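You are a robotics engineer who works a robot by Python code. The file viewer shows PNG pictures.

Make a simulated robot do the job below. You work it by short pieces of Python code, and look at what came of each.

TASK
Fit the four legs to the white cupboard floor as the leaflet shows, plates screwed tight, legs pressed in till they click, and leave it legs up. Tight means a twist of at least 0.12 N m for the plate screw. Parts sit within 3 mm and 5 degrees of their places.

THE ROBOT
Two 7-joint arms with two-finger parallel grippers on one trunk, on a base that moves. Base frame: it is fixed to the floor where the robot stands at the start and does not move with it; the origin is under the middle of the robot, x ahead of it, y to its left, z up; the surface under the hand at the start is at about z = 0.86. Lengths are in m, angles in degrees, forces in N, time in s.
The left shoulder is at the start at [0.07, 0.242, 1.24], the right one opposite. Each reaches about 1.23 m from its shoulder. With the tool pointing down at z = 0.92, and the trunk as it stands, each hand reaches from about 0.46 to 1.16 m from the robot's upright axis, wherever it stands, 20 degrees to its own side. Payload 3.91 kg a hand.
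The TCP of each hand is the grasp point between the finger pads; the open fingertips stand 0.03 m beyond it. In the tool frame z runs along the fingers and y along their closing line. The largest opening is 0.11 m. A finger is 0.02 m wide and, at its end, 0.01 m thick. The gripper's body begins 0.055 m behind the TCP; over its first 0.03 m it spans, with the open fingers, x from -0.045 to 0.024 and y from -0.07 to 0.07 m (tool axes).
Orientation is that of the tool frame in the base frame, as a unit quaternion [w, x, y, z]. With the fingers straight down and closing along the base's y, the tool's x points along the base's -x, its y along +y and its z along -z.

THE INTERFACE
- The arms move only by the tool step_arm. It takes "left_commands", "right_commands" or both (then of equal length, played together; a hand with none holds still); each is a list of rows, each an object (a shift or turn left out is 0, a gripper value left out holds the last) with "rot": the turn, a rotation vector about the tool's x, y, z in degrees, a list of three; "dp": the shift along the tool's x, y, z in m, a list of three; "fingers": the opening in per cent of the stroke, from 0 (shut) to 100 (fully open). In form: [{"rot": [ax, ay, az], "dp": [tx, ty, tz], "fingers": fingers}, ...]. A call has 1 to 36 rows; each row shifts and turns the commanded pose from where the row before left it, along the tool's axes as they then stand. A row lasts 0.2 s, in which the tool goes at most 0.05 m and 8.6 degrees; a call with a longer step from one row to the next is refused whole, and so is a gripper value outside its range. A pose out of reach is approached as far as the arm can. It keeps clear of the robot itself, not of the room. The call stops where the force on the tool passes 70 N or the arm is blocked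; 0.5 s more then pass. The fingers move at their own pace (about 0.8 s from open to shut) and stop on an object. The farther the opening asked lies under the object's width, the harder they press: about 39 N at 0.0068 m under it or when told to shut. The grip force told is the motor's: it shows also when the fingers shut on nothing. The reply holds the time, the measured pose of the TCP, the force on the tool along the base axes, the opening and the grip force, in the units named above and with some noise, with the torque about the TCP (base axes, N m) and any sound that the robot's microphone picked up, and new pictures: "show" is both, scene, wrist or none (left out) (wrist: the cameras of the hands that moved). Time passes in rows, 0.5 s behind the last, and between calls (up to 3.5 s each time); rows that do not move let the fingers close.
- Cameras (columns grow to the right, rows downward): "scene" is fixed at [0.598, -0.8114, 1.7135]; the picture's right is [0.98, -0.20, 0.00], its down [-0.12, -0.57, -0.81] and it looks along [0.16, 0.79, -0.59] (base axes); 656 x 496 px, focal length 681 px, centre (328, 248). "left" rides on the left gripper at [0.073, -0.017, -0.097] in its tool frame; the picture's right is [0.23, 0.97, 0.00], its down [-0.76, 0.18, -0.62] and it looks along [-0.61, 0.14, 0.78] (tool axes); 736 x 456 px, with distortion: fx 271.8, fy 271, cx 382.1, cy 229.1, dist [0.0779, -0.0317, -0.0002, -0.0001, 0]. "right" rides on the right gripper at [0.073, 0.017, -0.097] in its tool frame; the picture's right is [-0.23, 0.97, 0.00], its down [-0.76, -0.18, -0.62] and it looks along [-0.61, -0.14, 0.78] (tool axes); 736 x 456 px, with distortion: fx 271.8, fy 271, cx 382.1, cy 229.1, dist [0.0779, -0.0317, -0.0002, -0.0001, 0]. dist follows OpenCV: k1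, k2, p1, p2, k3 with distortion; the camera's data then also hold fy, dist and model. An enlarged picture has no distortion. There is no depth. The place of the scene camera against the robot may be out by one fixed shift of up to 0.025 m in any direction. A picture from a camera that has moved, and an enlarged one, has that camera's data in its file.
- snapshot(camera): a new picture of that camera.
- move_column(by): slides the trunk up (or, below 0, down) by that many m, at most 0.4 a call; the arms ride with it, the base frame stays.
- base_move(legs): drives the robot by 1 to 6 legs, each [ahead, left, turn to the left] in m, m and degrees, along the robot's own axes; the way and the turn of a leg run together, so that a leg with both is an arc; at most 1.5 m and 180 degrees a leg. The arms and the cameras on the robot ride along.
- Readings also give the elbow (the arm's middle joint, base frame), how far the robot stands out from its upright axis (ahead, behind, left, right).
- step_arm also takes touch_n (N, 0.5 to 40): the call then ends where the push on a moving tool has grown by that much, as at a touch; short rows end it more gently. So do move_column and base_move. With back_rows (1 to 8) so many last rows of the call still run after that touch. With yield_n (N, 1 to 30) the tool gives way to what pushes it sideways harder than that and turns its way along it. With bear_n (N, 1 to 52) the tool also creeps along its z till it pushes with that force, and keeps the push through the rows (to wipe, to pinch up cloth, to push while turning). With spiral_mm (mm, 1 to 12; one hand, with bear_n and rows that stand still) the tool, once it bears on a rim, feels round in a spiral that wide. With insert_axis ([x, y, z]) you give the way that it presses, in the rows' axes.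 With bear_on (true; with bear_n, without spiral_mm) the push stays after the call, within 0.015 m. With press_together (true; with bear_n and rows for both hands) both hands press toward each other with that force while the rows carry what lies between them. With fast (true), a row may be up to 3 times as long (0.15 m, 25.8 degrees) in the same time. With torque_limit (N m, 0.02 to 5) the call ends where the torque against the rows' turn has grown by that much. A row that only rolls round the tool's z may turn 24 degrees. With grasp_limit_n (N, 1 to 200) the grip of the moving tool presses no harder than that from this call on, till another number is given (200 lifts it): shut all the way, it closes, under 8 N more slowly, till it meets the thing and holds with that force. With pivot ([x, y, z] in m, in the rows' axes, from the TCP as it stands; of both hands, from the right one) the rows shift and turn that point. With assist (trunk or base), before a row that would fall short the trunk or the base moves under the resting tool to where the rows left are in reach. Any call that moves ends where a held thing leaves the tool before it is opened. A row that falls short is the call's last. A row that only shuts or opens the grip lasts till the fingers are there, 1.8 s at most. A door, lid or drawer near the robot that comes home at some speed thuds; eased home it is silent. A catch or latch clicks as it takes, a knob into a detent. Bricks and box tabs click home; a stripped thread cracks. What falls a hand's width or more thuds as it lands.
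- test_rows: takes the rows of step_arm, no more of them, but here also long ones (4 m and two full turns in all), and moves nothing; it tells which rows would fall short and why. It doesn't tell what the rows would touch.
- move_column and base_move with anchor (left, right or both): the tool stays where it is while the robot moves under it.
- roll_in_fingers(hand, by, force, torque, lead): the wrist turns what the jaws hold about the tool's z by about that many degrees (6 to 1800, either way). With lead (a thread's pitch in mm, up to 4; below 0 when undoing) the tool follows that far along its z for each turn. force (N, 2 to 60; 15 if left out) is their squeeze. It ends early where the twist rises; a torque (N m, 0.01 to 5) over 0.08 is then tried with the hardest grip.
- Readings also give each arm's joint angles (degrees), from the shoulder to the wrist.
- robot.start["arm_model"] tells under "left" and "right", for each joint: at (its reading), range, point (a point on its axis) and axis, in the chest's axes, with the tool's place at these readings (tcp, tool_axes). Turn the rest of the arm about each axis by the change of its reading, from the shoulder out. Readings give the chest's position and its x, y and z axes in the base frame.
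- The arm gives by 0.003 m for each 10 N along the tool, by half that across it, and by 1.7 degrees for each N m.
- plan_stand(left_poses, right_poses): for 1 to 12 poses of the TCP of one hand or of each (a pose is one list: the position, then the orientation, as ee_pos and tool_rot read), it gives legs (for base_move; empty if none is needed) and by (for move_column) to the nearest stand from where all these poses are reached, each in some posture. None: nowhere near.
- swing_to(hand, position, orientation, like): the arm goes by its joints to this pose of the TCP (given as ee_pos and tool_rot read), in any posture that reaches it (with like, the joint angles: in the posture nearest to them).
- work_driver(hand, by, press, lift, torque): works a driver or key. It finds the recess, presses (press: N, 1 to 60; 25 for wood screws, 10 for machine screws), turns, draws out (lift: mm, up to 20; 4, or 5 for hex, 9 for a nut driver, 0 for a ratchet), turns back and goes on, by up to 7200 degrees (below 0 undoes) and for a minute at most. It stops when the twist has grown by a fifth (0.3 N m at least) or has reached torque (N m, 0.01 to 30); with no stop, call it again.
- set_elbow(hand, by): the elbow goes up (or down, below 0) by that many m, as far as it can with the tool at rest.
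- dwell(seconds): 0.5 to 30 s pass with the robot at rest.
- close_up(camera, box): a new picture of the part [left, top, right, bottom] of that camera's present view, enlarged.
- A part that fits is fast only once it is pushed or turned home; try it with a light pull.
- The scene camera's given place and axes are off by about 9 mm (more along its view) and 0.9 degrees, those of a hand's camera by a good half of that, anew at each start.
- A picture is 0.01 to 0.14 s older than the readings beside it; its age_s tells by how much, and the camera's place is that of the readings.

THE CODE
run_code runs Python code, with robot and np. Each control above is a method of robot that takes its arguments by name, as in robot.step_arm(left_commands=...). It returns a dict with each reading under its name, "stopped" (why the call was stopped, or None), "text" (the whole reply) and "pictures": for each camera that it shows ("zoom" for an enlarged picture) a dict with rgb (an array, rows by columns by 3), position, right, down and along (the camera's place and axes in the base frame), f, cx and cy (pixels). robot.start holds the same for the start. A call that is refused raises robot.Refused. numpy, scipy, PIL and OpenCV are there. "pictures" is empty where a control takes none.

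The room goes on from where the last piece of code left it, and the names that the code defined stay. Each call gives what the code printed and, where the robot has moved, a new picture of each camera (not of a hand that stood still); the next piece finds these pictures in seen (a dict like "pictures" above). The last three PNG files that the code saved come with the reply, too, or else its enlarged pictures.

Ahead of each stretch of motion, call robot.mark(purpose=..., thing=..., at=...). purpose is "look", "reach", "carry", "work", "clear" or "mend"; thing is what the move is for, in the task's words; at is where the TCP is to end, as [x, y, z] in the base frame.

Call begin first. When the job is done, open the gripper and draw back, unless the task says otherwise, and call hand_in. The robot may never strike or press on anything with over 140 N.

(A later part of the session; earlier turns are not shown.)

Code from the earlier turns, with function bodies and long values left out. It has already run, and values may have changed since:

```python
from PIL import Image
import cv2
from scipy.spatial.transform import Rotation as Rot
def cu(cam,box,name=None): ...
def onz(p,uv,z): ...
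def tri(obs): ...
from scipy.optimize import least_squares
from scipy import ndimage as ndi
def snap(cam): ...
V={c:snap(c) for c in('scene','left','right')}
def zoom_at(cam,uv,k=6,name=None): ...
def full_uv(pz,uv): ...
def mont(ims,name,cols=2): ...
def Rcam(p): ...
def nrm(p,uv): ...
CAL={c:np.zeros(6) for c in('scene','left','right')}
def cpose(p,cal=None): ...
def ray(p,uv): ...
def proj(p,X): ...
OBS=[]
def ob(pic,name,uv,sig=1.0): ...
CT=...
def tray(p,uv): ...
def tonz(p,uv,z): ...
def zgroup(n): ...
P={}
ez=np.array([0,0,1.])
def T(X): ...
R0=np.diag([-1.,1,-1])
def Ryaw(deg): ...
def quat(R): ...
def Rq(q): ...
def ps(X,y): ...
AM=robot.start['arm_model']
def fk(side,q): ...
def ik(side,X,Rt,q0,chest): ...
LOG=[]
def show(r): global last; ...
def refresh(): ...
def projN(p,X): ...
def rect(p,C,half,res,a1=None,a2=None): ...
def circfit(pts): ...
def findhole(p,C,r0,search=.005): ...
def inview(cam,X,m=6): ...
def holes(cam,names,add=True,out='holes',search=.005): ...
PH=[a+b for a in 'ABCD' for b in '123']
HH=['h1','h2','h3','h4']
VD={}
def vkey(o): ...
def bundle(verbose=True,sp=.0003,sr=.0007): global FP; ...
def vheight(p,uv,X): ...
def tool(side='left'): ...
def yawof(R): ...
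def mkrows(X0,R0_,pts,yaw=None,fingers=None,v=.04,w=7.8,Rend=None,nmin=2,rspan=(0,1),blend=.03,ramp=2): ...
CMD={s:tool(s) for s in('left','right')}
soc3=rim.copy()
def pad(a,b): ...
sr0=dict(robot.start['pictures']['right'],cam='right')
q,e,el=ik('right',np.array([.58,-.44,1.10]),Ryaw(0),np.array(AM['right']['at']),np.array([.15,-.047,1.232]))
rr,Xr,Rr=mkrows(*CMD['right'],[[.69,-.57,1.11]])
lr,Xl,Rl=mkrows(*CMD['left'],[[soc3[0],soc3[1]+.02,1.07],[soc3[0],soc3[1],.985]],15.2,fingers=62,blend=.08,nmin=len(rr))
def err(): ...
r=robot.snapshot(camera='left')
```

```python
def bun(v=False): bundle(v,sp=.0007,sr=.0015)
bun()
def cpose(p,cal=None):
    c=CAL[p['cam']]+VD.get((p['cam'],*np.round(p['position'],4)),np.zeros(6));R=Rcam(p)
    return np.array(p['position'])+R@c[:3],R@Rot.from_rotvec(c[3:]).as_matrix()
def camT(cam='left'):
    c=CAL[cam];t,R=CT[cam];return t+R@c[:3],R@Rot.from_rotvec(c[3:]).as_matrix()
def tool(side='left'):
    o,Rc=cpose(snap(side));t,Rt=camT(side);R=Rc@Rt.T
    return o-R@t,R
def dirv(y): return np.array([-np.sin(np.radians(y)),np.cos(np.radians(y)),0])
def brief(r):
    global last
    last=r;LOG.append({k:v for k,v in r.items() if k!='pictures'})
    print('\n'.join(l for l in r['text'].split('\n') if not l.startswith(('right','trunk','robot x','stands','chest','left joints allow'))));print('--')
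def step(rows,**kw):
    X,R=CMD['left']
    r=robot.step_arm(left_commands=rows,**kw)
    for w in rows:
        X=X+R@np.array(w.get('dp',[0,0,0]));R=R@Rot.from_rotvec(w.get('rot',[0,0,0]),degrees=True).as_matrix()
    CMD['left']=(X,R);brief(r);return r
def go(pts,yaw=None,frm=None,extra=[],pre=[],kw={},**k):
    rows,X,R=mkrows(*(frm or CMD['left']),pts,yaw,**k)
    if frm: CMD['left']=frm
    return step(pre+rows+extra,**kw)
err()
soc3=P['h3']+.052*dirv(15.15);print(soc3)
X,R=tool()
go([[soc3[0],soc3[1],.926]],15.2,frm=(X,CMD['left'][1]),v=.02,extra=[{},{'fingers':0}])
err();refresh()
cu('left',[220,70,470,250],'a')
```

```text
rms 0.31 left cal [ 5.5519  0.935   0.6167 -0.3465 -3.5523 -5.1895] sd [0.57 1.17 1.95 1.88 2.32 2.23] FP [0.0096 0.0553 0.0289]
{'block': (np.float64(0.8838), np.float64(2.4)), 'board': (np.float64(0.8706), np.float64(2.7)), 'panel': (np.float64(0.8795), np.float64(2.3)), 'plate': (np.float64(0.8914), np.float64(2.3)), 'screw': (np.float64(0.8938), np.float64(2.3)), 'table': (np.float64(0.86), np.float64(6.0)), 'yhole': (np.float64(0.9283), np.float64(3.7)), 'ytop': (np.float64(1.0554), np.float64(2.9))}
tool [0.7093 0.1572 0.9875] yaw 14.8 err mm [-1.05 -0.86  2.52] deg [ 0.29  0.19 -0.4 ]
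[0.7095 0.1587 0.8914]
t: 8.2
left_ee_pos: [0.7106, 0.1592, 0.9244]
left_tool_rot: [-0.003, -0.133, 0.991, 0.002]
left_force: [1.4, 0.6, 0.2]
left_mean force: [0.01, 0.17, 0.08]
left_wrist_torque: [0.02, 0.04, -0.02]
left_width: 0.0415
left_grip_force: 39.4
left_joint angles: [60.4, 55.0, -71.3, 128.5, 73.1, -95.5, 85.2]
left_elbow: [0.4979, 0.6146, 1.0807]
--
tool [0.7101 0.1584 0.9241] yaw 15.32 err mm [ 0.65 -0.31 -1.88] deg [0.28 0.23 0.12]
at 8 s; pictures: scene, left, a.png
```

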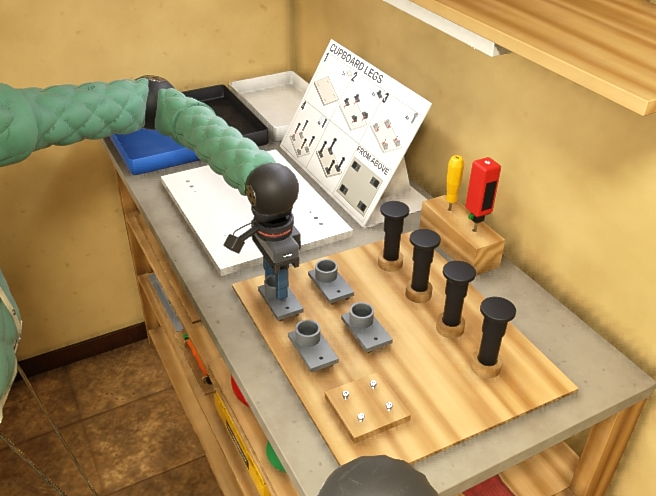

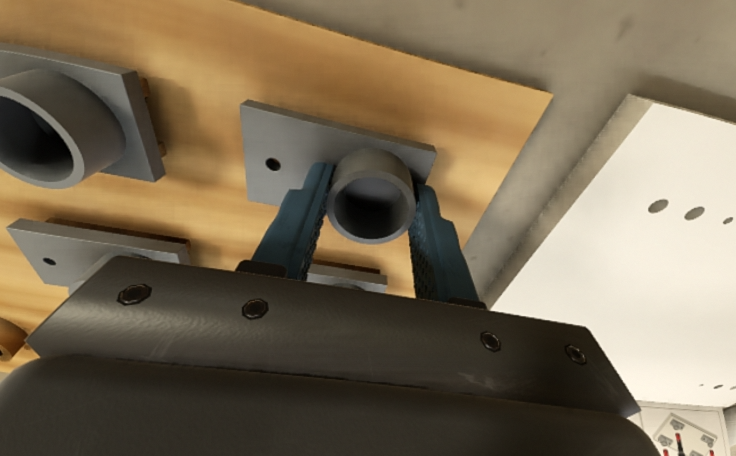

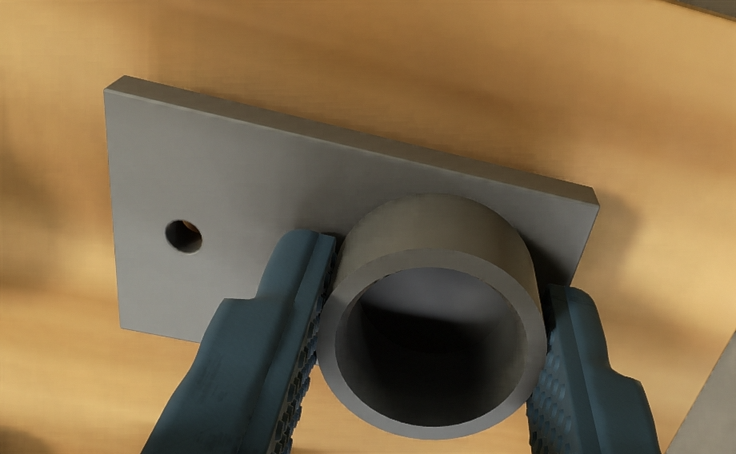

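```python
holes('left',['A1','A2','A3','D1','D2','D3','h2'],out=None);bun()
PM=dict(w=.0257,y0=-.0655,y1=.0275,hy=-.052,hr=.0036,ro=.0215,ri=.018,hs=.024,t=.009)
def circ(c,r,a0=0,a1=360,n=36):
    a=np.radians(np.linspace(a0,a1,n,endpoint=False));u=np.c_[np.cos(a),np.sin(a),0*a];return np.array(c)+r*u,np.c_[-u[:,1],u[:,0],0*a]
def line(a,b,n=25):
    a,b=np.array(a),np.array(b);t=np.linspace(.06,.94,n)[:,None];return a+t*(b-a),np.tile((b-a)/np.linalg.norm(b-a),(n,1))
def plate_edges(m):
    w,y0,y1=m['w'],m['y0'],m['y1']
    E=[line([w,y0,0],[w,y1,0],40),line([w,y0,-m['t']],[w,y1,-m['t']],40),line([w,y0,0],[-w,y0,0]),line([-w,y0,0],[-w,y0+.018,0],10),line([w,y1,0],[w-.016,y1,0],8),
       circ([0,m['hy'],0],m['hr'],n=20),circ([0,0,m['hs']],m['ri']),circ([0,0,m['hs']],m['ro'],-55,55,14),circ([0,0,m['hs']],m['ro'],125,235,14)]
    return np.vstack([e[0] for e in E]),np.vstack([e[1] for e in E])
def edgefit(p,model,x0,prior,projf,ranges=(14,7,4,3),name=None):
    g=ndi.gaussian_filter(p['rgb'].astype(float),(1,1,0));x=np.array(x0,float);x0=np.array(x0,float);H,W=g.shape[:2]
    for rg in ranges:
        X,Tn=model(x);uv=projf(p,X);t=projf(p,X+Tn*1e-4)-uv;t/=np.linalg.norm(t,axis=1)[:,None];n=np.c_[-t[:,1],t[:,0]]
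        s=np.arange(-rg,rg+.01,.25);pr=0
        for o in(-2,0,2):
            q=uv[:,None]+s[None,:,None]*n[:,None]+o*t[:,None]
            pr=pr+np.stack([ndi.map_coordinates(g[...,c],[q[...,1],q[...,0]],order=1,mode='nearest') for c in range(3)],-1)/3
        gr=np.linalg.norm(ndi.gaussian_filter1d(pr,2,axis=1,order=1,mode='nearest'),axis=2)*4
        k=(gr*np.exp(-.5*(s/rg)**2)).argmax(1);st=gr[np.arange(len(k)),k]
        ok=(st>2)&(k>0)&(k<len(s)-1)&(uv[:,0]>2)&(uv[:,0]<W-3)&(uv[:,1]>2)&(uv[:,1]<H-3);tg=uv+s[k][:,None]*n
        f=lambda x:np.r_[((projf(p,model(x)[0])-tg)*n).sum(1)[ok],(x-x0)/prior]
        r=least_squares(f,x,loss='cauchy',f_scale=max(.6,rg/6),x_scale=.001);x=r.x
    res=r.fun[:ok.sum()];print('edges',ok.sum(),'of',len(ok),'median px',np.median(abs(res)).round(2),'inl',(abs(res)<1.2).mean().round(2))
    im=p['rgb'].copy()
    for u in projf(p,model(x)[0]): cv2.circle(im,(int(round(u[0]*8)),int(round(u[1]*8))),8,(255,0,0),-1,cv2.LINE_AA,3)
    if name: Image.fromarray(im).save(name+'.png')
    edgefit.im=im
    return x
def projT(p,X):
    o,R=camT(p['cam']);d=(np.asarray(X)-o)@R
    return np.stack([p['cx']+p['f']*d[...,0]/d[...,2],p['cy']+p['f']*d[...,1]/d[...,2]],-1)
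def posed(x,m):
    R=Rot.from_rotvec(x[3:6]).as_matrix()@R0;X,Tn=plate_edges(m);return X@R.T+x[:3],Tn@R.T
p=cu('left',[220,70,470,250],'held1')
keys=['w','y0','y1','hr','ro','ri','hs','t']
X,R=tool();print('expected z',X[2]-P['h3'][2])
x=edgefit(p,lambda x:posed(x,{**PM,**dict(zip(keys,x[6:]))}),[0,0,.033,0,0,0]+[PM[k] for k in keys],np.array([.003]*3+[.003,.003,.05]+[.001]*8),projT,name='a')
print(x[:3]*1000,np.degrees(x[3:6]),dict(zip(keys,(x[6:]*1000).round(2))))
```

```text
left A1 d mm [ 0.42 -1.97] r 5.12 e 0.05
left A2 d mm [ 0.46 -2.32] r 5.02 e 0.05
left D2 d mm [-1.15 -5.28] r 5.16 e 0.07
left D3 d mm [-1.35 -5.09] r 2.81 e 0.06
left h2 d mm [-1.6   1.78] r 3.53 e 0.1
rms 0.32 left cal [ 5.5479  0.9471  0.4879 -0.3596 -3.0822 -5.1588] sd [0.56 1.16 1.94 1.61 2.24 2.15] FP [0.0096 0.0553 0.0289]
{'block': (np.float64(0.8828), np.float64(2.3)), 'board': (np.float64(0.8697), np.float64(2.7)), 'panel': (np.float64(0.8786), np.float64(2.2)), 'plate': (np.float64(0.8904), np.float64(2.2)), 'screw': (np.float64(0.8929), np.float64(2.3)), 'table': (np.float64(0.86), np.float64(6.0)), 'yhole': (np.float64(0.9277), np.float64(3.7)), 'ytop': (np.float64(1.0548), np.float64(2.9))}
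expected z 0.03439383721485467
edges 141 of 207 median px 0.04 inl 0.95
[-0.4593 -0.2415 34.5594] [ 0.5517 -0.0522  0.3467] {'w': np.float64(25.9), 'y0': np.float64(-65.84), 'y1': np.float64(28.98), 'hr': np.float64(3.57), 'ro': np.float64(21.52), 'ri': np.float64(17.95), 'hs': np.float64(24.09), 't': np.float64(5.36)}
at 8 s; pictures: held1.png, a.png
```

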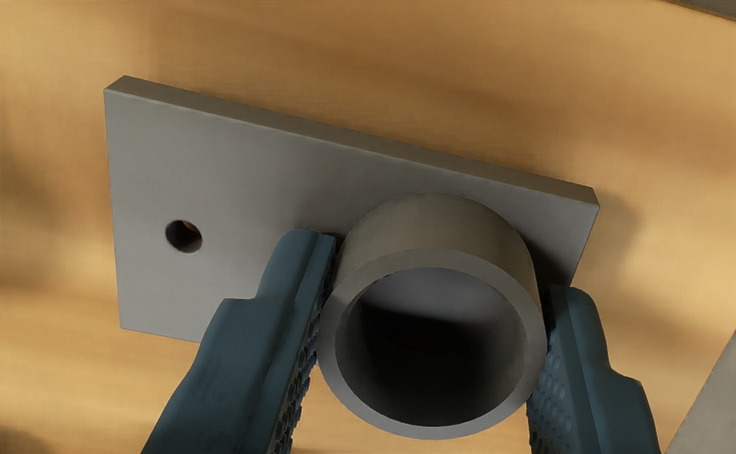

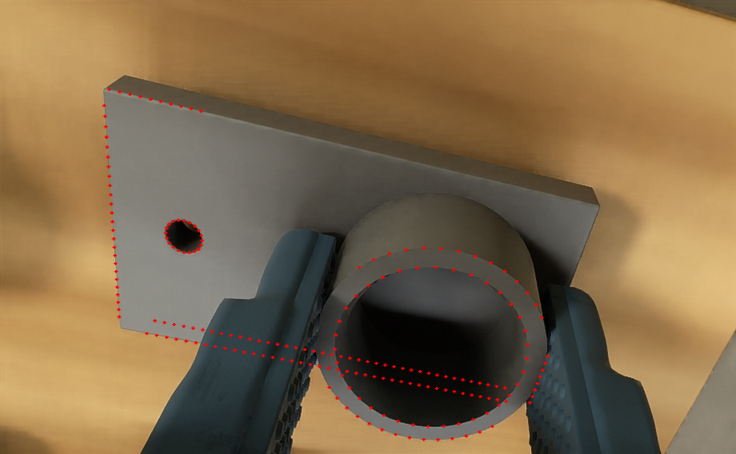

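```python
def plate_edges(m):
    w,y0,y1=-m['w']*m.get('side',1),m['y0'],m['y1']
    E=[line([w,y0,0],[w,y1,0],40),line([w,y0,-m['t']],[w,y1,-m['t']],40),line([w,y0,0],[-w,y0,0]),line([-w,y0,0],[-w,y0+.016,0],10),line([w,y1,0],[w*.45,y1,0],8),
       circ([0,m['hy'],0],m['hr'],n=20),circ([0,0,m['hs']],m['ri']),circ([0,0,m['hs']],m['ro'],-55,55,14),circ([0,0,m['hs']],m['ro'],125,235,14)]
    return np.vstack([e[0] for e in E]),np.vstack([e[1] for e in E])
x=edgefit(p,lambda x:posed(x,{**PM,**dict(zip(keys,x[6:]))}),[0,0,.0344,0,0,0]+[PM[k] for k in keys],np.array([.003]*3+[.003,.003,.05]+[.001]*8),projT,name='a')
print(x[:3]*1000,np.degrees(x[3:6]),dict(zip(keys,(x[6:]*1000).round(2))))
PM.update(dict(zip(keys,x[6:])));held=x[:6]
B=P['B1'];X=CMD['left'][0]
robot.mark(purpose='carry',thing='first plate',at=[float(B[0]),float(B[1]),.922])
go([[X[0],X[1],1.0],[B[0],B[1],1.03]],16.3,blend=.045)
refresh();holes('left',PH);bun();err()
```

```text
edges 205 of 207 median px 0.01 inl 1.0
[-0.4466 -0.2406 34.5924] [ 0.5427 -0.0524  0.3156] {'w': np.float64(25.94), 'y0': np.float64(-65.86), 'y1': np.float64(27.98), 'hr': np.float64(3.57), 'ro': np.float64(21.51), 'ri': np.float64(17.94), 'hs': np.float64(24.13), 't': np.float64(9.24)}
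t: 12.3
left_ee_pos: [0.5662, 0.6089, 1.0288]
left_tool_rot: [-0.001, -0.142, 0.99, 0.002]
left_force: [-0.1, -0.3, -0.1]
left_wrist_torque: [0.01, 0.01, -0.02]
left_width: 0.0415
left_grip_force: 38.7
left_joint angles: [59.1, 109.0, -68.9, 124.6, 93.0, -77.8, 33.4]
left_elbow: [0.0852, 0.715, 1.3234]
--
left A2 d mm [-0.6   0.93] r 5.22 e 0.04
left A3 d mm [-0.63  0.92] r 2.8 e 0.03
left B1 d mm [-0.65  0.69] r 5.21 e 0.04
left B2 d mm [-0.6   0.85] r 5.18 e 0.04
left B3 d mm [-0.59  0.77] r 2.86 e 0.03
left C1 d mm [-0.82  0.99] r 5.19 e 0.03
left C2 d mm [-0.79  0.99] r 5.19 e 0.03
left C3 d mm [-0.89  1.06] r 2.88 e 0.03
left D1 d mm [-0.92  0.5 ] r 5.16 e 0.05
left D2 d mm [-0.8   0.64] r 5.17 e 0.05
rms 0.31 left cal [ 5.5587  0.9229  0.348  -0.3793 -2.9278 -5.4274] sd [0.48 1.15 1.93 1.21 1.4  1.45] FP [0.0096 0.0553 0.029 ]
{'block': (np.float64(0.8825), np.float64(2.2)), 'board': (np.float64(0.8695), np.float64(2.6)), 'panel': (np.float64(0.8784), np.float64(2.1)), 'plate': (np.float64(0.8902), np.float64(2.1)), 'screw': (np.float64(0.8926), np.float64(2.2)), 'table': (np.float64(0.86), np.float64(6.0)), 'yhole': (np.float64(0.9276), np.float64(3.6)), 'ytop': (np.float64(1.0547), np.float64(2.8))}
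tool [0.5648 0.6079 1.0287] yaw 16.19 err mm [ 1.9  -0.31 -1.35] deg [ 0.24  0.19 -0.11]
at 12 s; pictures: scene, left, a.png, holesleft.png
```

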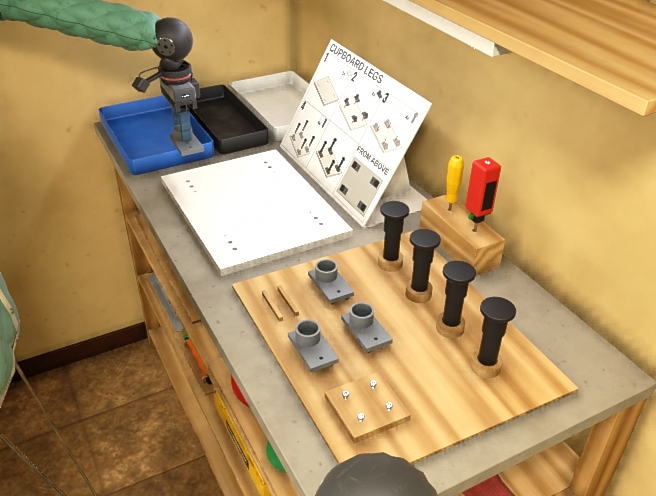

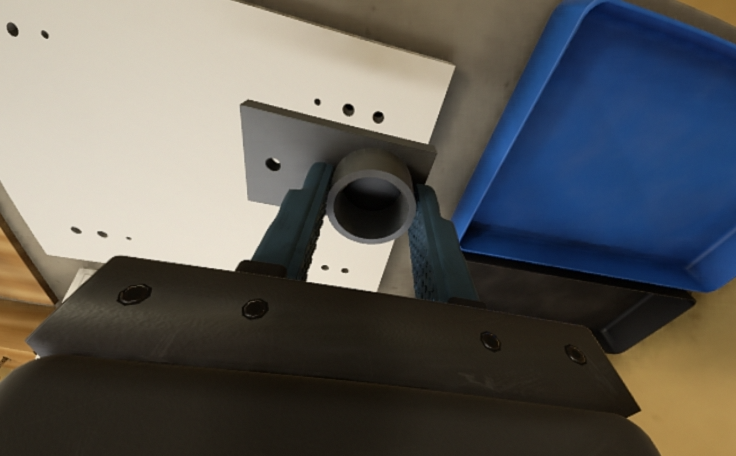

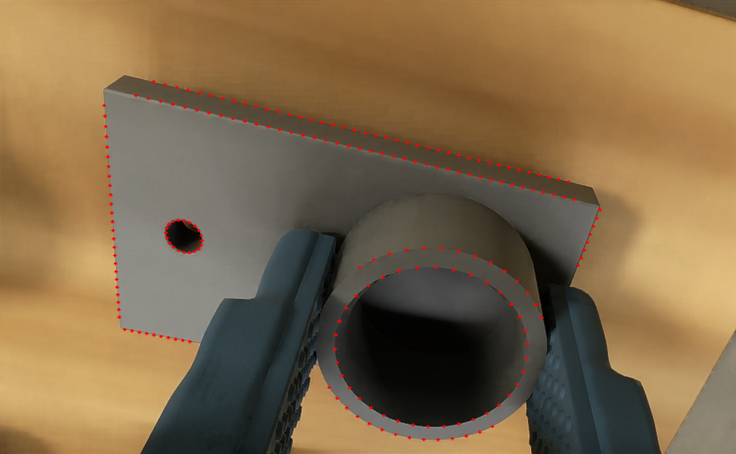

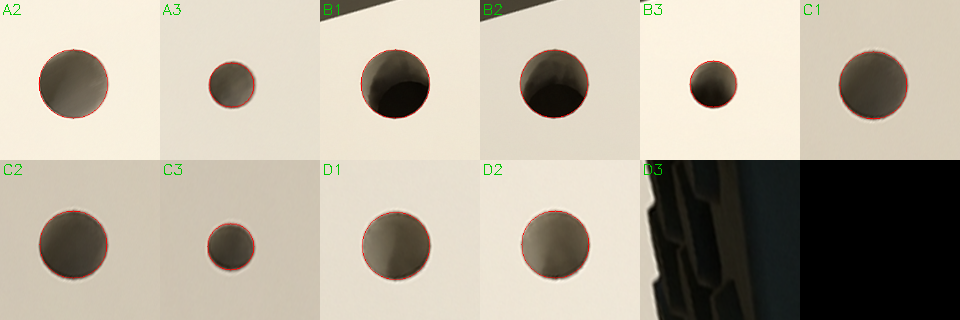

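```python
def heldpose(side=1,name='held'):
    global held
    p=cu('left',[220,70,470,250] if side==1 else [290,90,530,270])
    x0=[0,0,.034,0,0,0 if side==1 else np.pi]
    def model(x):
        R=Rot.from_rotvec(x[3:6]).as_matrix()@R0@np.diag([side,side,1.]);X,Tn=plate_edges({**PM,'side':side});return X@R.T+x[:3],Tn@R.T
    x=edgefit(p,model,[0,0,.034,0,0,0],np.array([.004]*3+[.02,.02,.05]),projT,ranges=(20,12,7,4,3),name=name)
    held=(x[:3],Rot.from_rotvec(x[3:6]).as_matrix()@R0@np.diag([side,side,1.]));print('in hand',(x[:3]*1000).round(2),np.degrees(x[3:6]).round(2))
def pyaw():
    d=(P['B1']+P['D1']-P['A1']-P['C1']);return np.degrees(np.arctan2(-d[0],d[1]))
def seat(c):
    y=pyaw()+(0 if c in 'BD' else 180);u=dirv(y)
    return (P[c+'1']+P[c+'2']+P[c+'3'])/3+.026*u+ez*.009,Rot.from_euler('z',y,degrees=True).as_matrix()
def plate_err(c):
    X,R=tool();Xs,Rs=seat(c);Xp,Rp=X+R@held[0],R@held[1]
    print('plate - seat mm',((Xp-Xs)*1000).round(2),'deg',Rot.from_matrix(Rp@Rs.T).as_rotvec(degrees=True).round(2));return Xp-Xs
def plate_target(c,h):
    Xs,Rs=seat(c);Rt=Rs@held[1].T;return Xs+ez*h-Rt@held[0],Rt
heldpose();plate_err('B')
Xt,Rt=plate_target('B',.016);print(Xt,Rot.from_matrix(Rt@Ryaw(16.3).T).as_rotvec(degrees=True))
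go([Xt+ez*.04,Xt],None,frm=tool(),Rend=Rt,v=.025)
refresh();holes('left',['A3','C1','C2','C3'],out=None);err();plate_err('B')
zoom_at('scene',inview('scene',P['B2']+ez*.02),6,'a')
```

```text
edges 207 of 207 median px 0.03 inl 0.92
in hand [-0.46 -0.26 34.64] [ 0.59 -0.05  0.33]
plate - seat mm [  2.72  -0.82 106.64] deg [-0.31 -0.03 -0.45]
[0.5621 0.6085 0.938 ] [0.5513 0.2184 0.3431]
t: 13.9
left_ee_pos: [0.5604, 0.6101, 0.9389]
left_tool_rot: [-0.003, -0.146, 0.989, 0.002]
left_force: [-0.3, 0.3, 0.1]
left_wrist_torque: [-0.01, 0.0, -0.01]
left_width: 0.0415
left_grip_force: 38.6
left_joint angles: [55.9, 106.5, -76.5, 123.4, 86.8, -68.9, 35.4]
left_elbow: [0.1054, 0.7201, 1.3133]
--
left C2 d mm [-2.89  2.75] r 5.14 e 0.04
left C3 d mm [-2.74  2.46] r 2.84 e 0.04
tool [0.5608 0.61   0.938 ] yaw 16.72 err mm [-1.3   1.48 -0.05] deg [-0.3   0.04  0.08]
plate - seat mm [-1.33  1.3  15.95] deg [-0.3   0.04  0.08]
at 14 s; pictures: scene, left, held.png, a.png
```

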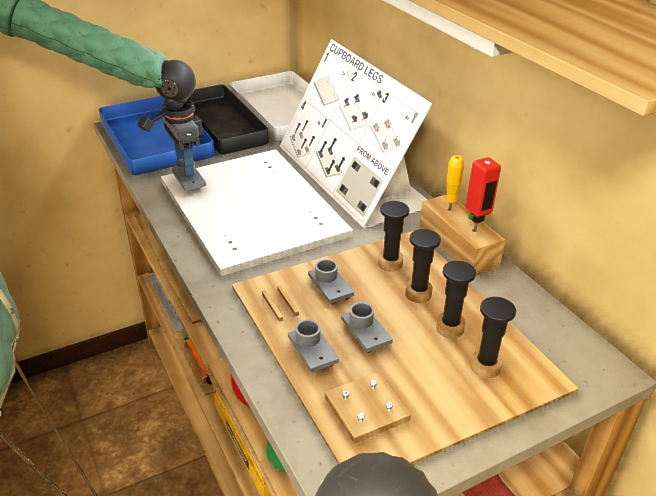

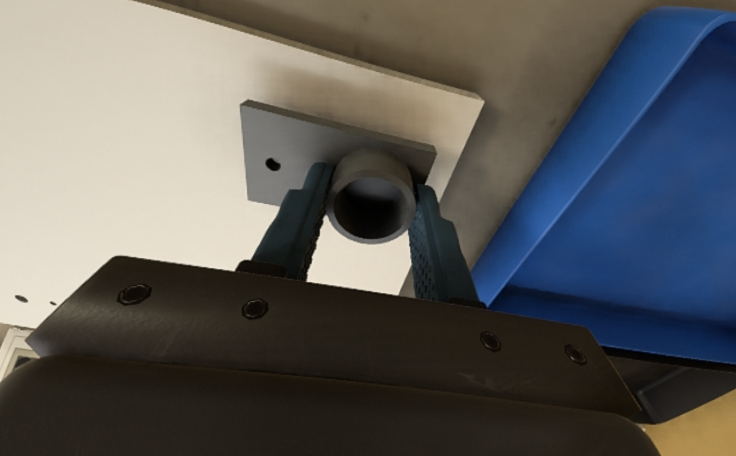

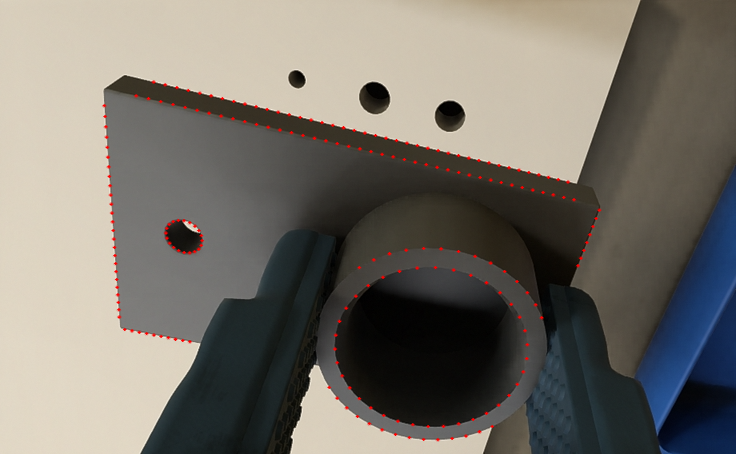

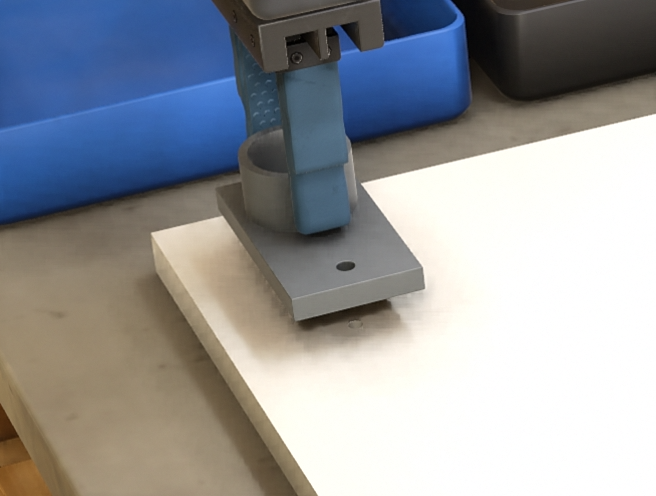

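```python
CS={'cA':(1,1),'cB':(1,-1),'cC':(-1,1),'cD':(-1,-1)}
def corner(cam,n,add=True,L=.028,k=3,name=None):
    uv=inview(cam,P[n])
    if uv is None: return
    p=zoom_at(cam,uv,k if cam!='scene' else 6);sx,sy=CS[n];uy=dirv(pyaw());ux=np.cross(uy,ez)
    def model(x):
        c=np.r_[x[:2],P[n][2]];Rz=Rot.from_euler('z',x[2]).as_matrix();E=[line(c,c+Rz@ux*sx*L),line(c,c+Rz@uy*sy*L)]
        return np.vstack([e[0] for e in E]),np.vstack([e[1] for e in E])
    x=edgefit(p,model,[*P[n][:2],0],np.array([.005,.005,.01]),projN,ranges=(10,5,3) if cam!='scene' else (5,3),name=name)
    c=np.r_[x[:2],P[n][2]];print(cam,n,'d mm',((c-P[n])[:2]*1000).round(2),np.degrees(x[2]).round(2))
    if add: ob(p,n,projN(p,c),p['f']*(.0003 if cam=='scene' else .001));OBS[-1]['auto']=last['t']
for n in CS: corner('scene',n)
corner('left','cB',name='a');bun();err();plate_err('B')
uy=dirv(pyaw());ux=np.cross(uy,ez)
for c in 'ABCD': print(c,((P['c'+c]-P[c+'1'])@ux*1000).round(2),((P['c'+c]-P[c+'1'])@uy*1000).round(2))
def scene_plate():
    X,R=tool();Xp,Rp=X+R@held[0],R@held[1];H=Xp+Rp@np.array([0,-.052,0])
    p=zoom_at('scene',inview('scene',H),6);f,im=findhole(p,H,.0033)
    if f: print('scene sees plate hole off the hand estimate by',((f[0]-H)*1000).round(2))
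scene_plate()
```

```text
edges 50 of 50 median px 0.02 inl 1.0
scene cA d mm [-0.38 -0.38] -0.02
edges 50 of 50 median px 0.05 inl 1.0
scene cB d mm [-0.56  0.21] 0.17
edges 50 of 50 median px 0.0 inl 1.0
scene cC d mm [0.53 0.16] -0.0
edges 50 of 50 median px 0.0 inl 1.0
scene cD d mm [-0.35  1.2 ] -0.0
edges 50 of 50 median px 0.01 inl 1.0
left cB d mm [-0.88  1.05] -0.05
rms 0.32 left cal [ 5.6381  0.8715  0.2341 -0.669  -3.2046 -5.5849] sd [0.47 1.15 1.93 1.16 1.26 1.28] FP [0.0096 0.0554 0.029 ]
{'block': (np.float64(0.8823), np.float64(2.2)), 'board': (np.float64(0.8694), np.float64(2.6)), 'panel': (np.float64(0.878), np.float64(2.1)), 'plate': (np.float64(0.89), np.float64(2.1)), 'screw': (np.float64(0.8925), np.float64(2.2)), 'table': (np.float64(0.86), np.float64(6.0)), 'yhole': (np.float64(0.9274), np.float64(3.6)), 'ytop': (np.float64(1.0546), np.float64(2.8))}
tool [0.5611 0.6094 0.9383] yaw 16.68 err mm [-0.98  0.83  0.33] deg [-0.35 -0.    0.04]
plate - seat mm [-0.82  0.14 16.69] deg [-0.35 -0.    0.04]
A -49.84 -50.02
B -49.83 50.03
C 49.86 -50.2
D 50.06 49.55
scene sees plate hole off the hand estimate by [-0.14 -0.08  0.  ]
at 14 s; pictures: a.png
```

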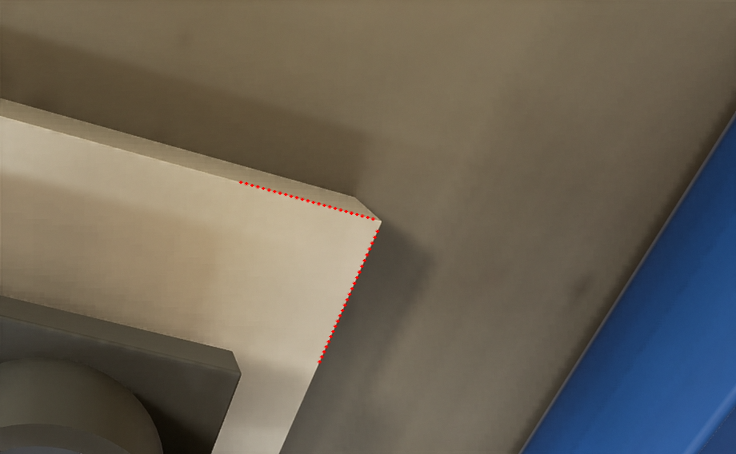

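```python
e=plate_err('B');X,R=CMD['left']
go([X-[e[0],e[1],.004],X-e-ez*.002],v=.004,blend=.001,ramp=1,kw=dict(touch_n=6))
refresh();corner('left','cB');bun();err();plate_err('B');scene_plate()
zoom_at('scene',inview('scene',P['B2']+ez*.02),6,'a');
```

```text
plate - seat mm [-0.82  0.14 16.69] deg [-0.35 -0.    0.04]
t: 15.8
left_ee_pos: [0.5619, 0.6095, 0.923]
left_tool_rot: [-0.002, -0.146, 0.989, 0.002]
left_force: [-0.4, 1.5, -0.4]
left_wrist_torque: [0.05, 0.01, -0.02]
left_width: 0.0415
left_grip_force: 39.4
left_joint angles: [54.9, 105.7, -77.3, 123.0, 85.7, -67.4, 36.0]
left_elbow: [0.115, 0.7229, 1.3101]
stopped in row 6 (left hand): the force on the tool changed by as much as was asked; the commanded pose now lies on the row's line, as far along as the tool got
--
edges 50 of 50 median px 0.01 inl 1.0
left cB d mm [-0.08 -0.58] -0.02
rms 0.32 left cal [ 5.6268  0.868   0.2458 -0.6768 -3.1522 -5.7057] sd [0.47 1.15 1.93 1.16 1.23 1.23] FP [0.0096 0.0553 0.029 ]
{'block': (np.float64(0.8824), np.float64(2.2)), 'board': (np.float64(0.8694), np.float64(2.6)), 'panel': (np.float64(0.878), np.float64(2.1)), 'plate': (np.float64(0.89), np.float64(2.1)), 'screw': (np.float64(0.8925), np.float64(2.2)), 'table': (np.float64(0.86), np.float64(6.0)), 'yhole': (np.float64(0.9275), np.float64(3.6)), 'ytop': (np.float64(1.0546), np.float64(2.8))}
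tool [0.5621 0.6086 0.9223] yaw 16.7 err mm [-0.83  0.19  2.94] deg [-0.23  0.03  0.05]
plate - seat mm [ 0.16 -0.46  0.6 ] deg [-0.23  0.03  0.04]
scene sees plate hole off the hand estimate by [-0.15  0.33  0.  ]
at 16 s; pictures: scene, left, a.png
```

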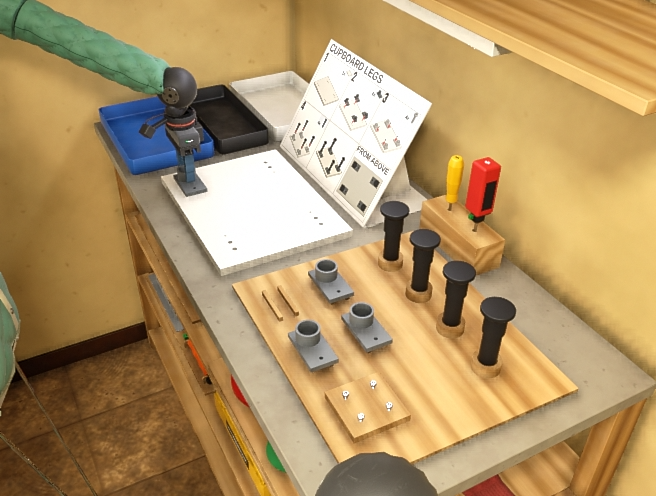

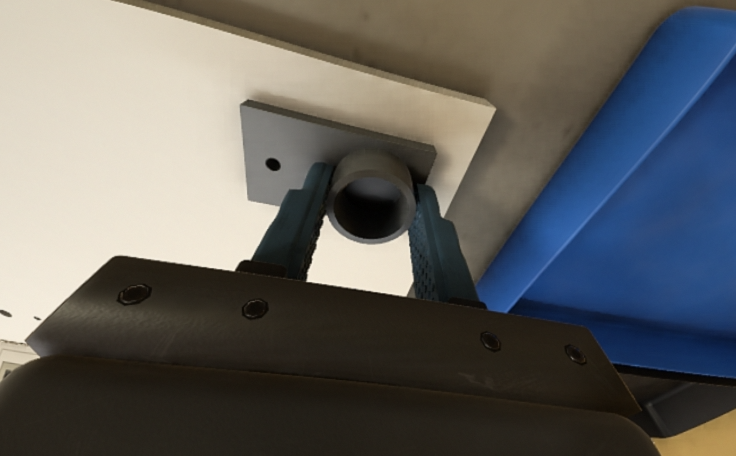

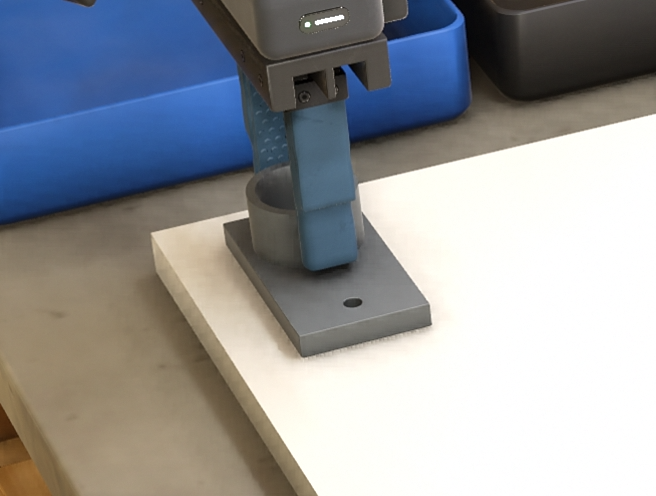

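```python
X,R=tool();CMD['left']=(np.r_[CMD['left'][0][:2],X[2]],CMD['left'][1])
robot.mark(purpose='work',thing='first plate',at=(X-ez*.001).tolist())
step([{'dp':[0,0,.002]},{'dp':[0,0,.002]},{}])
def release_to(target,yaw,thing_a,thing_b,at,open_=62,up=.06):
    X,R=CMD['left']
    robot.mark(purpose='clear',thing=thing_a,at=(X+ez*up).tolist())
    step([{'dp':[0,0,-.003]},{'fingers':open_}]+[{'dp':[0,0,-up*f]} for f in(.2,.4,.4)])
    robot.mark(purpose='reach',thing=thing_b,at=list(map(float,at)))
    return go([target],yaw)
soc=P['h4']+.052*dirv(15.15)
if last['left_ee_pos'][2]<.9245:
    release_to([soc[0],soc[1],.975],15.2,'first plate','second plate',[soc[0],soc[1],.924])
    del P['h3'];OBS[:]=[o for o in OBS if o['name']!='h3']
    refresh();holes('left',['A1','A2','A3','C1','C2','C3','D1','D2','h1','h2','h4'],out=None);bun();err()
    zoom_at('scene',inview('scene',P['B2']+ez*.02),6,'a');
```

```text
t: 16.6
left_ee_pos: [0.5622, 0.6096, 0.9228]
left_tool_rot: [-0.003, -0.146, 0.989, 0.003]
left_force: [-2.7, 0.9, 8.0]
left_wrist_torque: [0.01, 0.09, 0.0]
left_width: 0.0415
left_grip_force: 39.3
left_joint angles: [54.8, 105.6, -77.3, 122.8, 85.7, -67.4, 35.9]
left_elbow: [0.1145, 0.724, 1.3116]
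--
t: 18.9
left_ee_pos: [0.5625, 0.6081, 0.9814]
left_tool_rot: [-0.004, -0.146, 0.989, 0.002]
left_force: [-0.1, -1.2, 0.4]
left_wrist_torque: [0.01, -0.01, 0.01]
left_width: 0.068
left_grip_force: 0.0
left_joint angles: [56.3, 108.0, -72.1, 124.3, 90.0, -72.8, 34.7]
left_elbow: [0.0954, 0.7195, 1.3218]
--
t: 22.9
left_ee_pos: [0.8119, 0.1878, 0.9768]
left_tool_rot: [-0.002, -0.133, 0.991, 0.0]
left_force: [0.6, -0.1, 0.3]
left_wrist_torque: [-0.01, 0.01, 0.02]
left_width: 0.068
left_grip_force: 0.0
left_joint angles: [65.5, 52.7, -67.9, 117.0, 77.7, -98.2, 75.9]
left_elbow: [0.5305, 0.6015, 1.1056]
--
left C1 d mm [-0.06  1.61] r 5.13 e 0.04
left C2 d mm [-0.04  1.61] r 5.13 e 0.04
left C3 d mm [0.04 1.68] r 2.87 e 0.03
left h2 d mm [-0.08  2.11] r 3.58 e 0.07
left h4 d mm [0.05 1.87] r 3.69 e 0.03
rms 0.34 left cal [ 5.5722  0.8138  0.0624 -0.5326 -2.7345 -6.1579] sd [0.47 1.14 1.94 1.13 1.19 1.19] FP [0.0097 0.0554 0.0291]
{'block': (np.float64(0.8825), np.float64(2.2)), 'board': (np.float64(0.8694), np.float64(2.6)), 'panel': (np.float64(0.8782), np.float64(2.1)), 'plate': (np.float64(0.8901), np.float64(2.1)), 'screw': (np.float64(0.8926), np.float64(2.2)), 'table': (np.float64(0.86), np.float64(6.0)), 'yhole': (np.float64(0.9281), np.float64(3.7)), 'ytop': (np.float64(1.0552), np.float64(2.9))}
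tool [0.8107 0.1861 0.9768] yaw 15.25 err mm [-0.46  0.09  1.85] deg [0.   0.05 0.05]
at 23 s; pictures: scene, left, a.png
```

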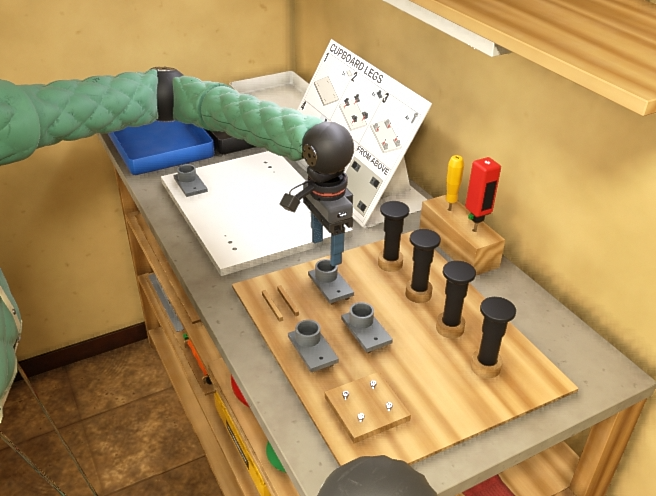

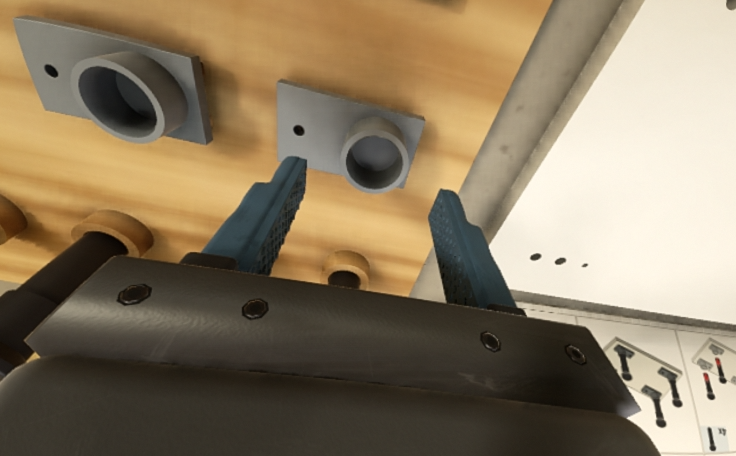

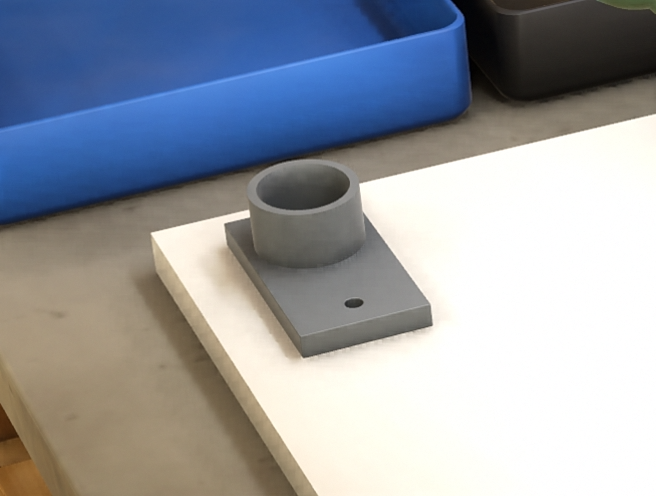

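```python
def pick_plate(h,yaw):
    soc=P[h]+.052*dirv(15.15);X,R=tool();C=CMD['left'][0]
    go([[soc[0],soc[1],soc[2]+.0345]],yaw,frm=((X+C)/2,CMD['left'][1]),v=.02,extra=[{},{'fingers':0}])
    assert .039<last['left_width']<.044 and not last['stopped']
def carry_plate(c,yaw,thing,side=1):
    heldpose(side);Xt,Rt=plate_target(c,.017);X=CMD['left'][0]
    robot.mark(purpose='carry',thing=thing,at=(Xt-ez*.017).tolist())
    go([[X[0],X[1],1.0],[Xt[0],Xt[1],.995],Xt],yaw,Rend=Rt,blend=.035,rspan=(.1,.92),w=8.4)
    refresh()
pick_plate('h4',15.2);carry_plate('D',16.3,'second plate')
holes('left',['C1','C2','C3'],out=None);bun();err();heldpose();plate_err('D');scene_plate()
zoom_at('scene',inview('scene',P['D2']+ez*.02),6,'a');
```

```text
t: 25.2
left_ee_pos: [0.8109, 0.1871, 0.925]
left_tool_rot: [0.002, -0.134, 0.991, 0.0]
left_force: [0.0, 0.0, -0.5]
left_mean force: [-0.02, 0.08, 0.06]
left_wrist_torque: [0.06, -0.02, 0.0]
left_width: 0.0416
left_grip_force: 39.2
left_joint angles: [62.7, 52.7, -70.4, 116.1, 73.8, -94.3, 75.1]
left_elbow: [0.52, 0.6015, 1.0906]
--
edges 204 of 207 median px 0.01 inl 0.97
in hand [-1.18 -0.2  34.24] [0.22 0.12 0.19]
t: 29.7
left_ee_pos: [0.7532, 0.6651, 0.9371]
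left_tool_rot: [0.002, -0.145, 0.989, 0.002]
left_force: [0.5, -0.1, 0.0]
left_wrist_torque: [0.02, 0.01, -0.02]
left_width: 0.0416
left_grip_force: 39.1
left_joint angles: [54.5, 87.3, -64.8, 99.5, 86.5, -79.7, 28.9]
left_elbow: [0.2567, 0.733, 1.2175]
--
rms 0.34 left cal [ 5.5722  0.8138  0.0624 -0.5326 -2.7345 -6.1579] sd [0.47 1.14 1.94 1.13 1.19 1.19] FP [0.0097 0.0554 0.0291]
{'block': (np.float64(0.8825), np.float64(2.2)), 'board': (np.float64(0.8694), np.float64(2.6)), 'panel': (np.float64(0.8782), np.float64(2.1)), 'plate': (np.float64(0.8901), np.float64(2.1)), 'screw': (np.float64(0.8926), np.float64(2.2)), 'table': (np.float64(0.86), np.float64(6.0)), 'yhole': (np.float64(0.9281), np.float64(3.7)), 'ytop': (np.float64(1.0552), np.float64(2.9))}
tool [0.7507 0.6647 0.9371] yaw 16.66 err mm [-1.83 -0.36 -1.32] deg [-0.13 -0.23  0.11]
edges 207 of 207 median px 0.2 inl 0.89
in hand [-1.21 -0.19 34.27] [0.2  0.25 0.14]
plate - seat mm [-1.67 -0.42 15.65] deg [-0.14 -0.09  0.16]
at 30 s; pictures: scene, left, held.png, a.png
```

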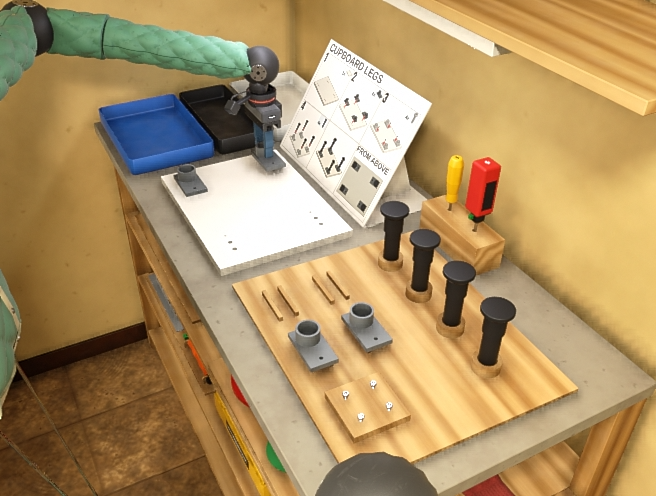

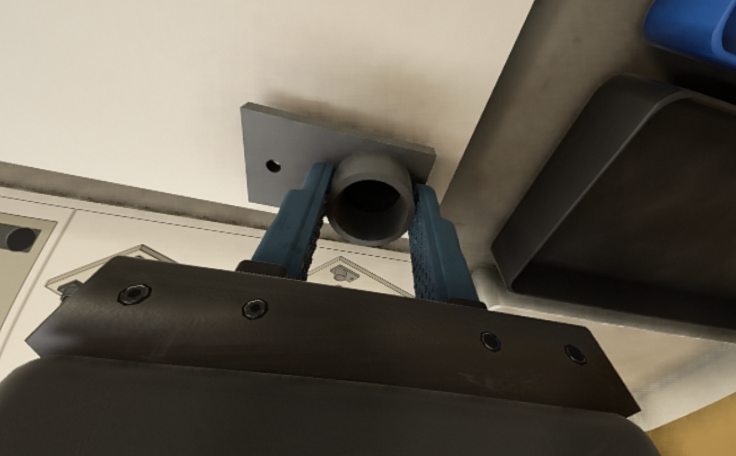

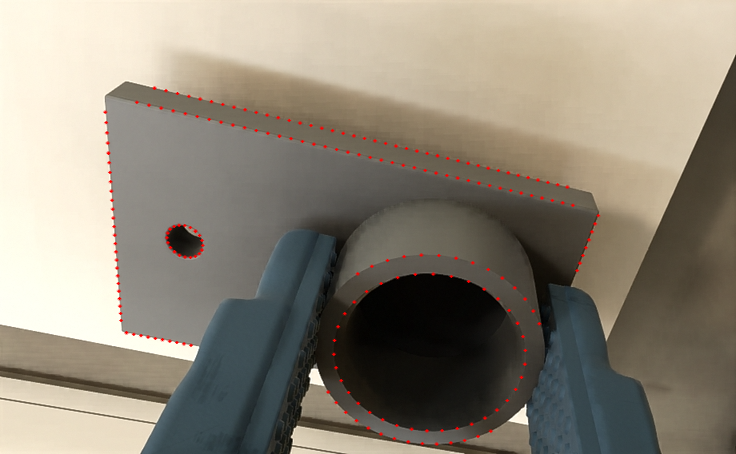

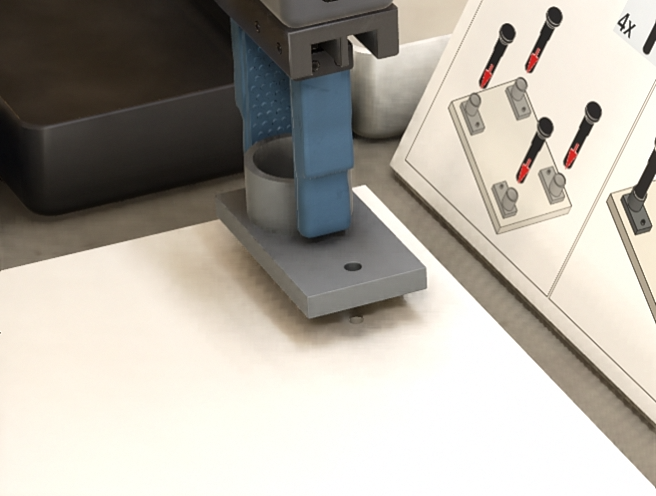

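```python
def panel_frame():
    uy=dirv(pyaw());return np.mean([P[n] for n in PH],0),np.cross(uy,ez),uy
def panel_edges():
    c,ux,uy=panel_frame();a=((P['C1']+P['D1']-P['A1']-P['B1'])@ux)/4+.05;b=((P['B1']+P['D1']-P['A1']-P['C1'])@uy)/4+.05
    K=[c-a*ux-b*uy,c-a*ux+b*uy,c+a*ux+b*uy,c+a*ux-b*uy];X=[];Tn=[]
    for i in range(4):
        A,B=K[i],K[(i+1)%4];t=np.linspace(.005,.995,110)[:,None];X.append(A+t*(B-A));Tn.append(np.tile((B-A)/np.linalg.norm(B-A),(110,1)))
    return np.vstack(X),np.vstack(Tn)
def edge_obs(p,X,Tn,rg=10,thr=4):
    g=ndi.gaussian_filter(p['rgb'].astype(float).mean(2),1);H,W=g.shape
    o,R=cpose(p);m=((X-o)@R)[:,2]>.02;X,Tn=X[m],Tn[m];uv=projN(p,X)
    m=(uv[:,0]>rg)&(uv[:,0]<W-rg)&(uv[:,1]>rg)&(uv[:,1]<H-rg);X,Tn,uv=X[m],Tn[m],uv[m]
    if not len(X): return X,uv,uv
    t=projN(p,X+Tn*1e-4)-uv;t/=np.linalg.norm(t,axis=1)[:,None];n=np.c_[-t[:,1],t[:,0]]
    inw=projN(p,X+np.cross(Tn,ez)*1e-4)-uv;n*=np.sign((n*inw).sum(1))[:,None]
    s=np.arange(-rg,rg+.01,.25);q=uv[:,None]+s[None,:,None]*n[:,None];pr=ndi.map_coordinates(g,[q[...,1],q[...,0]],order=1)
    gr=ndi.gaussian_filter1d(pr,2,axis=1,order=1,mode='nearest')*4;k=gr.argmax(1);ok=(gr.max(1)>thr)&(k>2)&(k<len(s)-3)&(pr[:,-1]>125)
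    return X[ok],(uv+s[k][:,None]*n)[ok],n[ok]
def scene_pt(Xtool,r0=.0033):
    X,R=tool();H=X+R@Xtool;p=zoom_at('scene',inview('scene',H),6)
    def model(x): return circ(H+np.r_[x[:2],0],x[2],n=30)
    im,G=rect(p,H,.008,.0002);g=ndi.gaussian_filter(im.astype(float).mean(2),8);i=np.unravel_index(g.argmin(),g.shape)
    x=edgefit(p,model,[*(G[i]-H)[:2],r0],np.array([.003,.003,.0004]),projN,ranges=(5,3))
    return p,projN(p,H+np.r_[x[:2],0]),Xtool
def localize(boxes,sc=[],name='loc',pts=[]):
    key=('left',*np.round(V['left']['position'],4));ee=np.array(last['left_ee_pos']);Ree=Rq(last['left_tool_rot']);t,Rt=camT()
    pics=[cu('left',b) for b in boxes];x=VD.get(key,np.zeros(6))
    for rg in(14,6):
        VD[key]=x;EO=[edge_obs(p,*panel_edges(),rg=rg) for p in pics]
        def f(x):
            VD[key]=x;o,Rc=cpose(V['left']);R=Rc@Rt.T;X=o-R@t
            r=[x/([.0009]*3+[.0018]*3),(X-ee)/.0009,Rot.from_matrix(R@Ree.T).as_rotvec()/.002]
            r+=[((projN(p,E[0])-E[1])*E[2]).sum(1)/(p['f']*.002) for p,E in zip(pics,EO) if len(E[0])]
            r+=[(projN(p,X+R@Xt)-uv)/1.2 for p,uv,Xt in sc]+[(projN(p,Xw)-uv)/(p['f']*.0008) for p,uv,Xw in pts]
            return np.concatenate(r)
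        r=least_squares(f,x,loss='cauchy',f_scale=2 if rg>10 else 1.2,x_scale=.001);x=r.x
    VD[key]=x;ims=[]
    for p,E in zip(pics,EO):
        im=p['rgb'].copy()
        if len(E[0]):
            for u in projN(p,E[0]): cv2.circle(im,(int(u[0]*8),int(u[1]*8)),10,(255,0,0),-1,cv2.LINE_AA,3)
        ims.append(im)
    if ims: mont(ims,name)
    print('loc',[len(E[0]) for E in EO],(x*1000).round(2),'tail res',r.fun[len(r.fun)-2*(len(sc)+len(pts)):].round(1),'med',np.median(abs(r.fun)).round(2))
def hole_tool(): return held[0]+held[1]@np.array([0,-.052,0])
localize([[0,60,280,260],[400,0,640,230]]);plate_err('D')
localize([[0,60,280,260],[400,0,640,230]],[scene_pt(hole_tool())]);plate_err('D');err()
```

```text
loc [49, 30] [-0.67  0.81  0.63 -0.37  1.12  0.39] tail res [] med 0.02
plate - seat mm [-0.49 -0.31 15.69] deg [-0.08 -0.08  0.18]
edges 30 of 30 median px 0.06 inl 1.0
loc [49, 32] [-0.65  0.76  0.63 -0.5   1.22  0.25] tail res [ 0.2 -0.2] med 0.02
plate - seat mm [-0.52 -0.3  15.67] deg [-0.08 -0.09  0.19]
tool [0.7519 0.6648 0.9371] yaw 16.69 err mm [-0.68 -0.28 -1.3 ] deg [-0.06 -0.22  0.15]
at 30 s; pictures: loc.png
```

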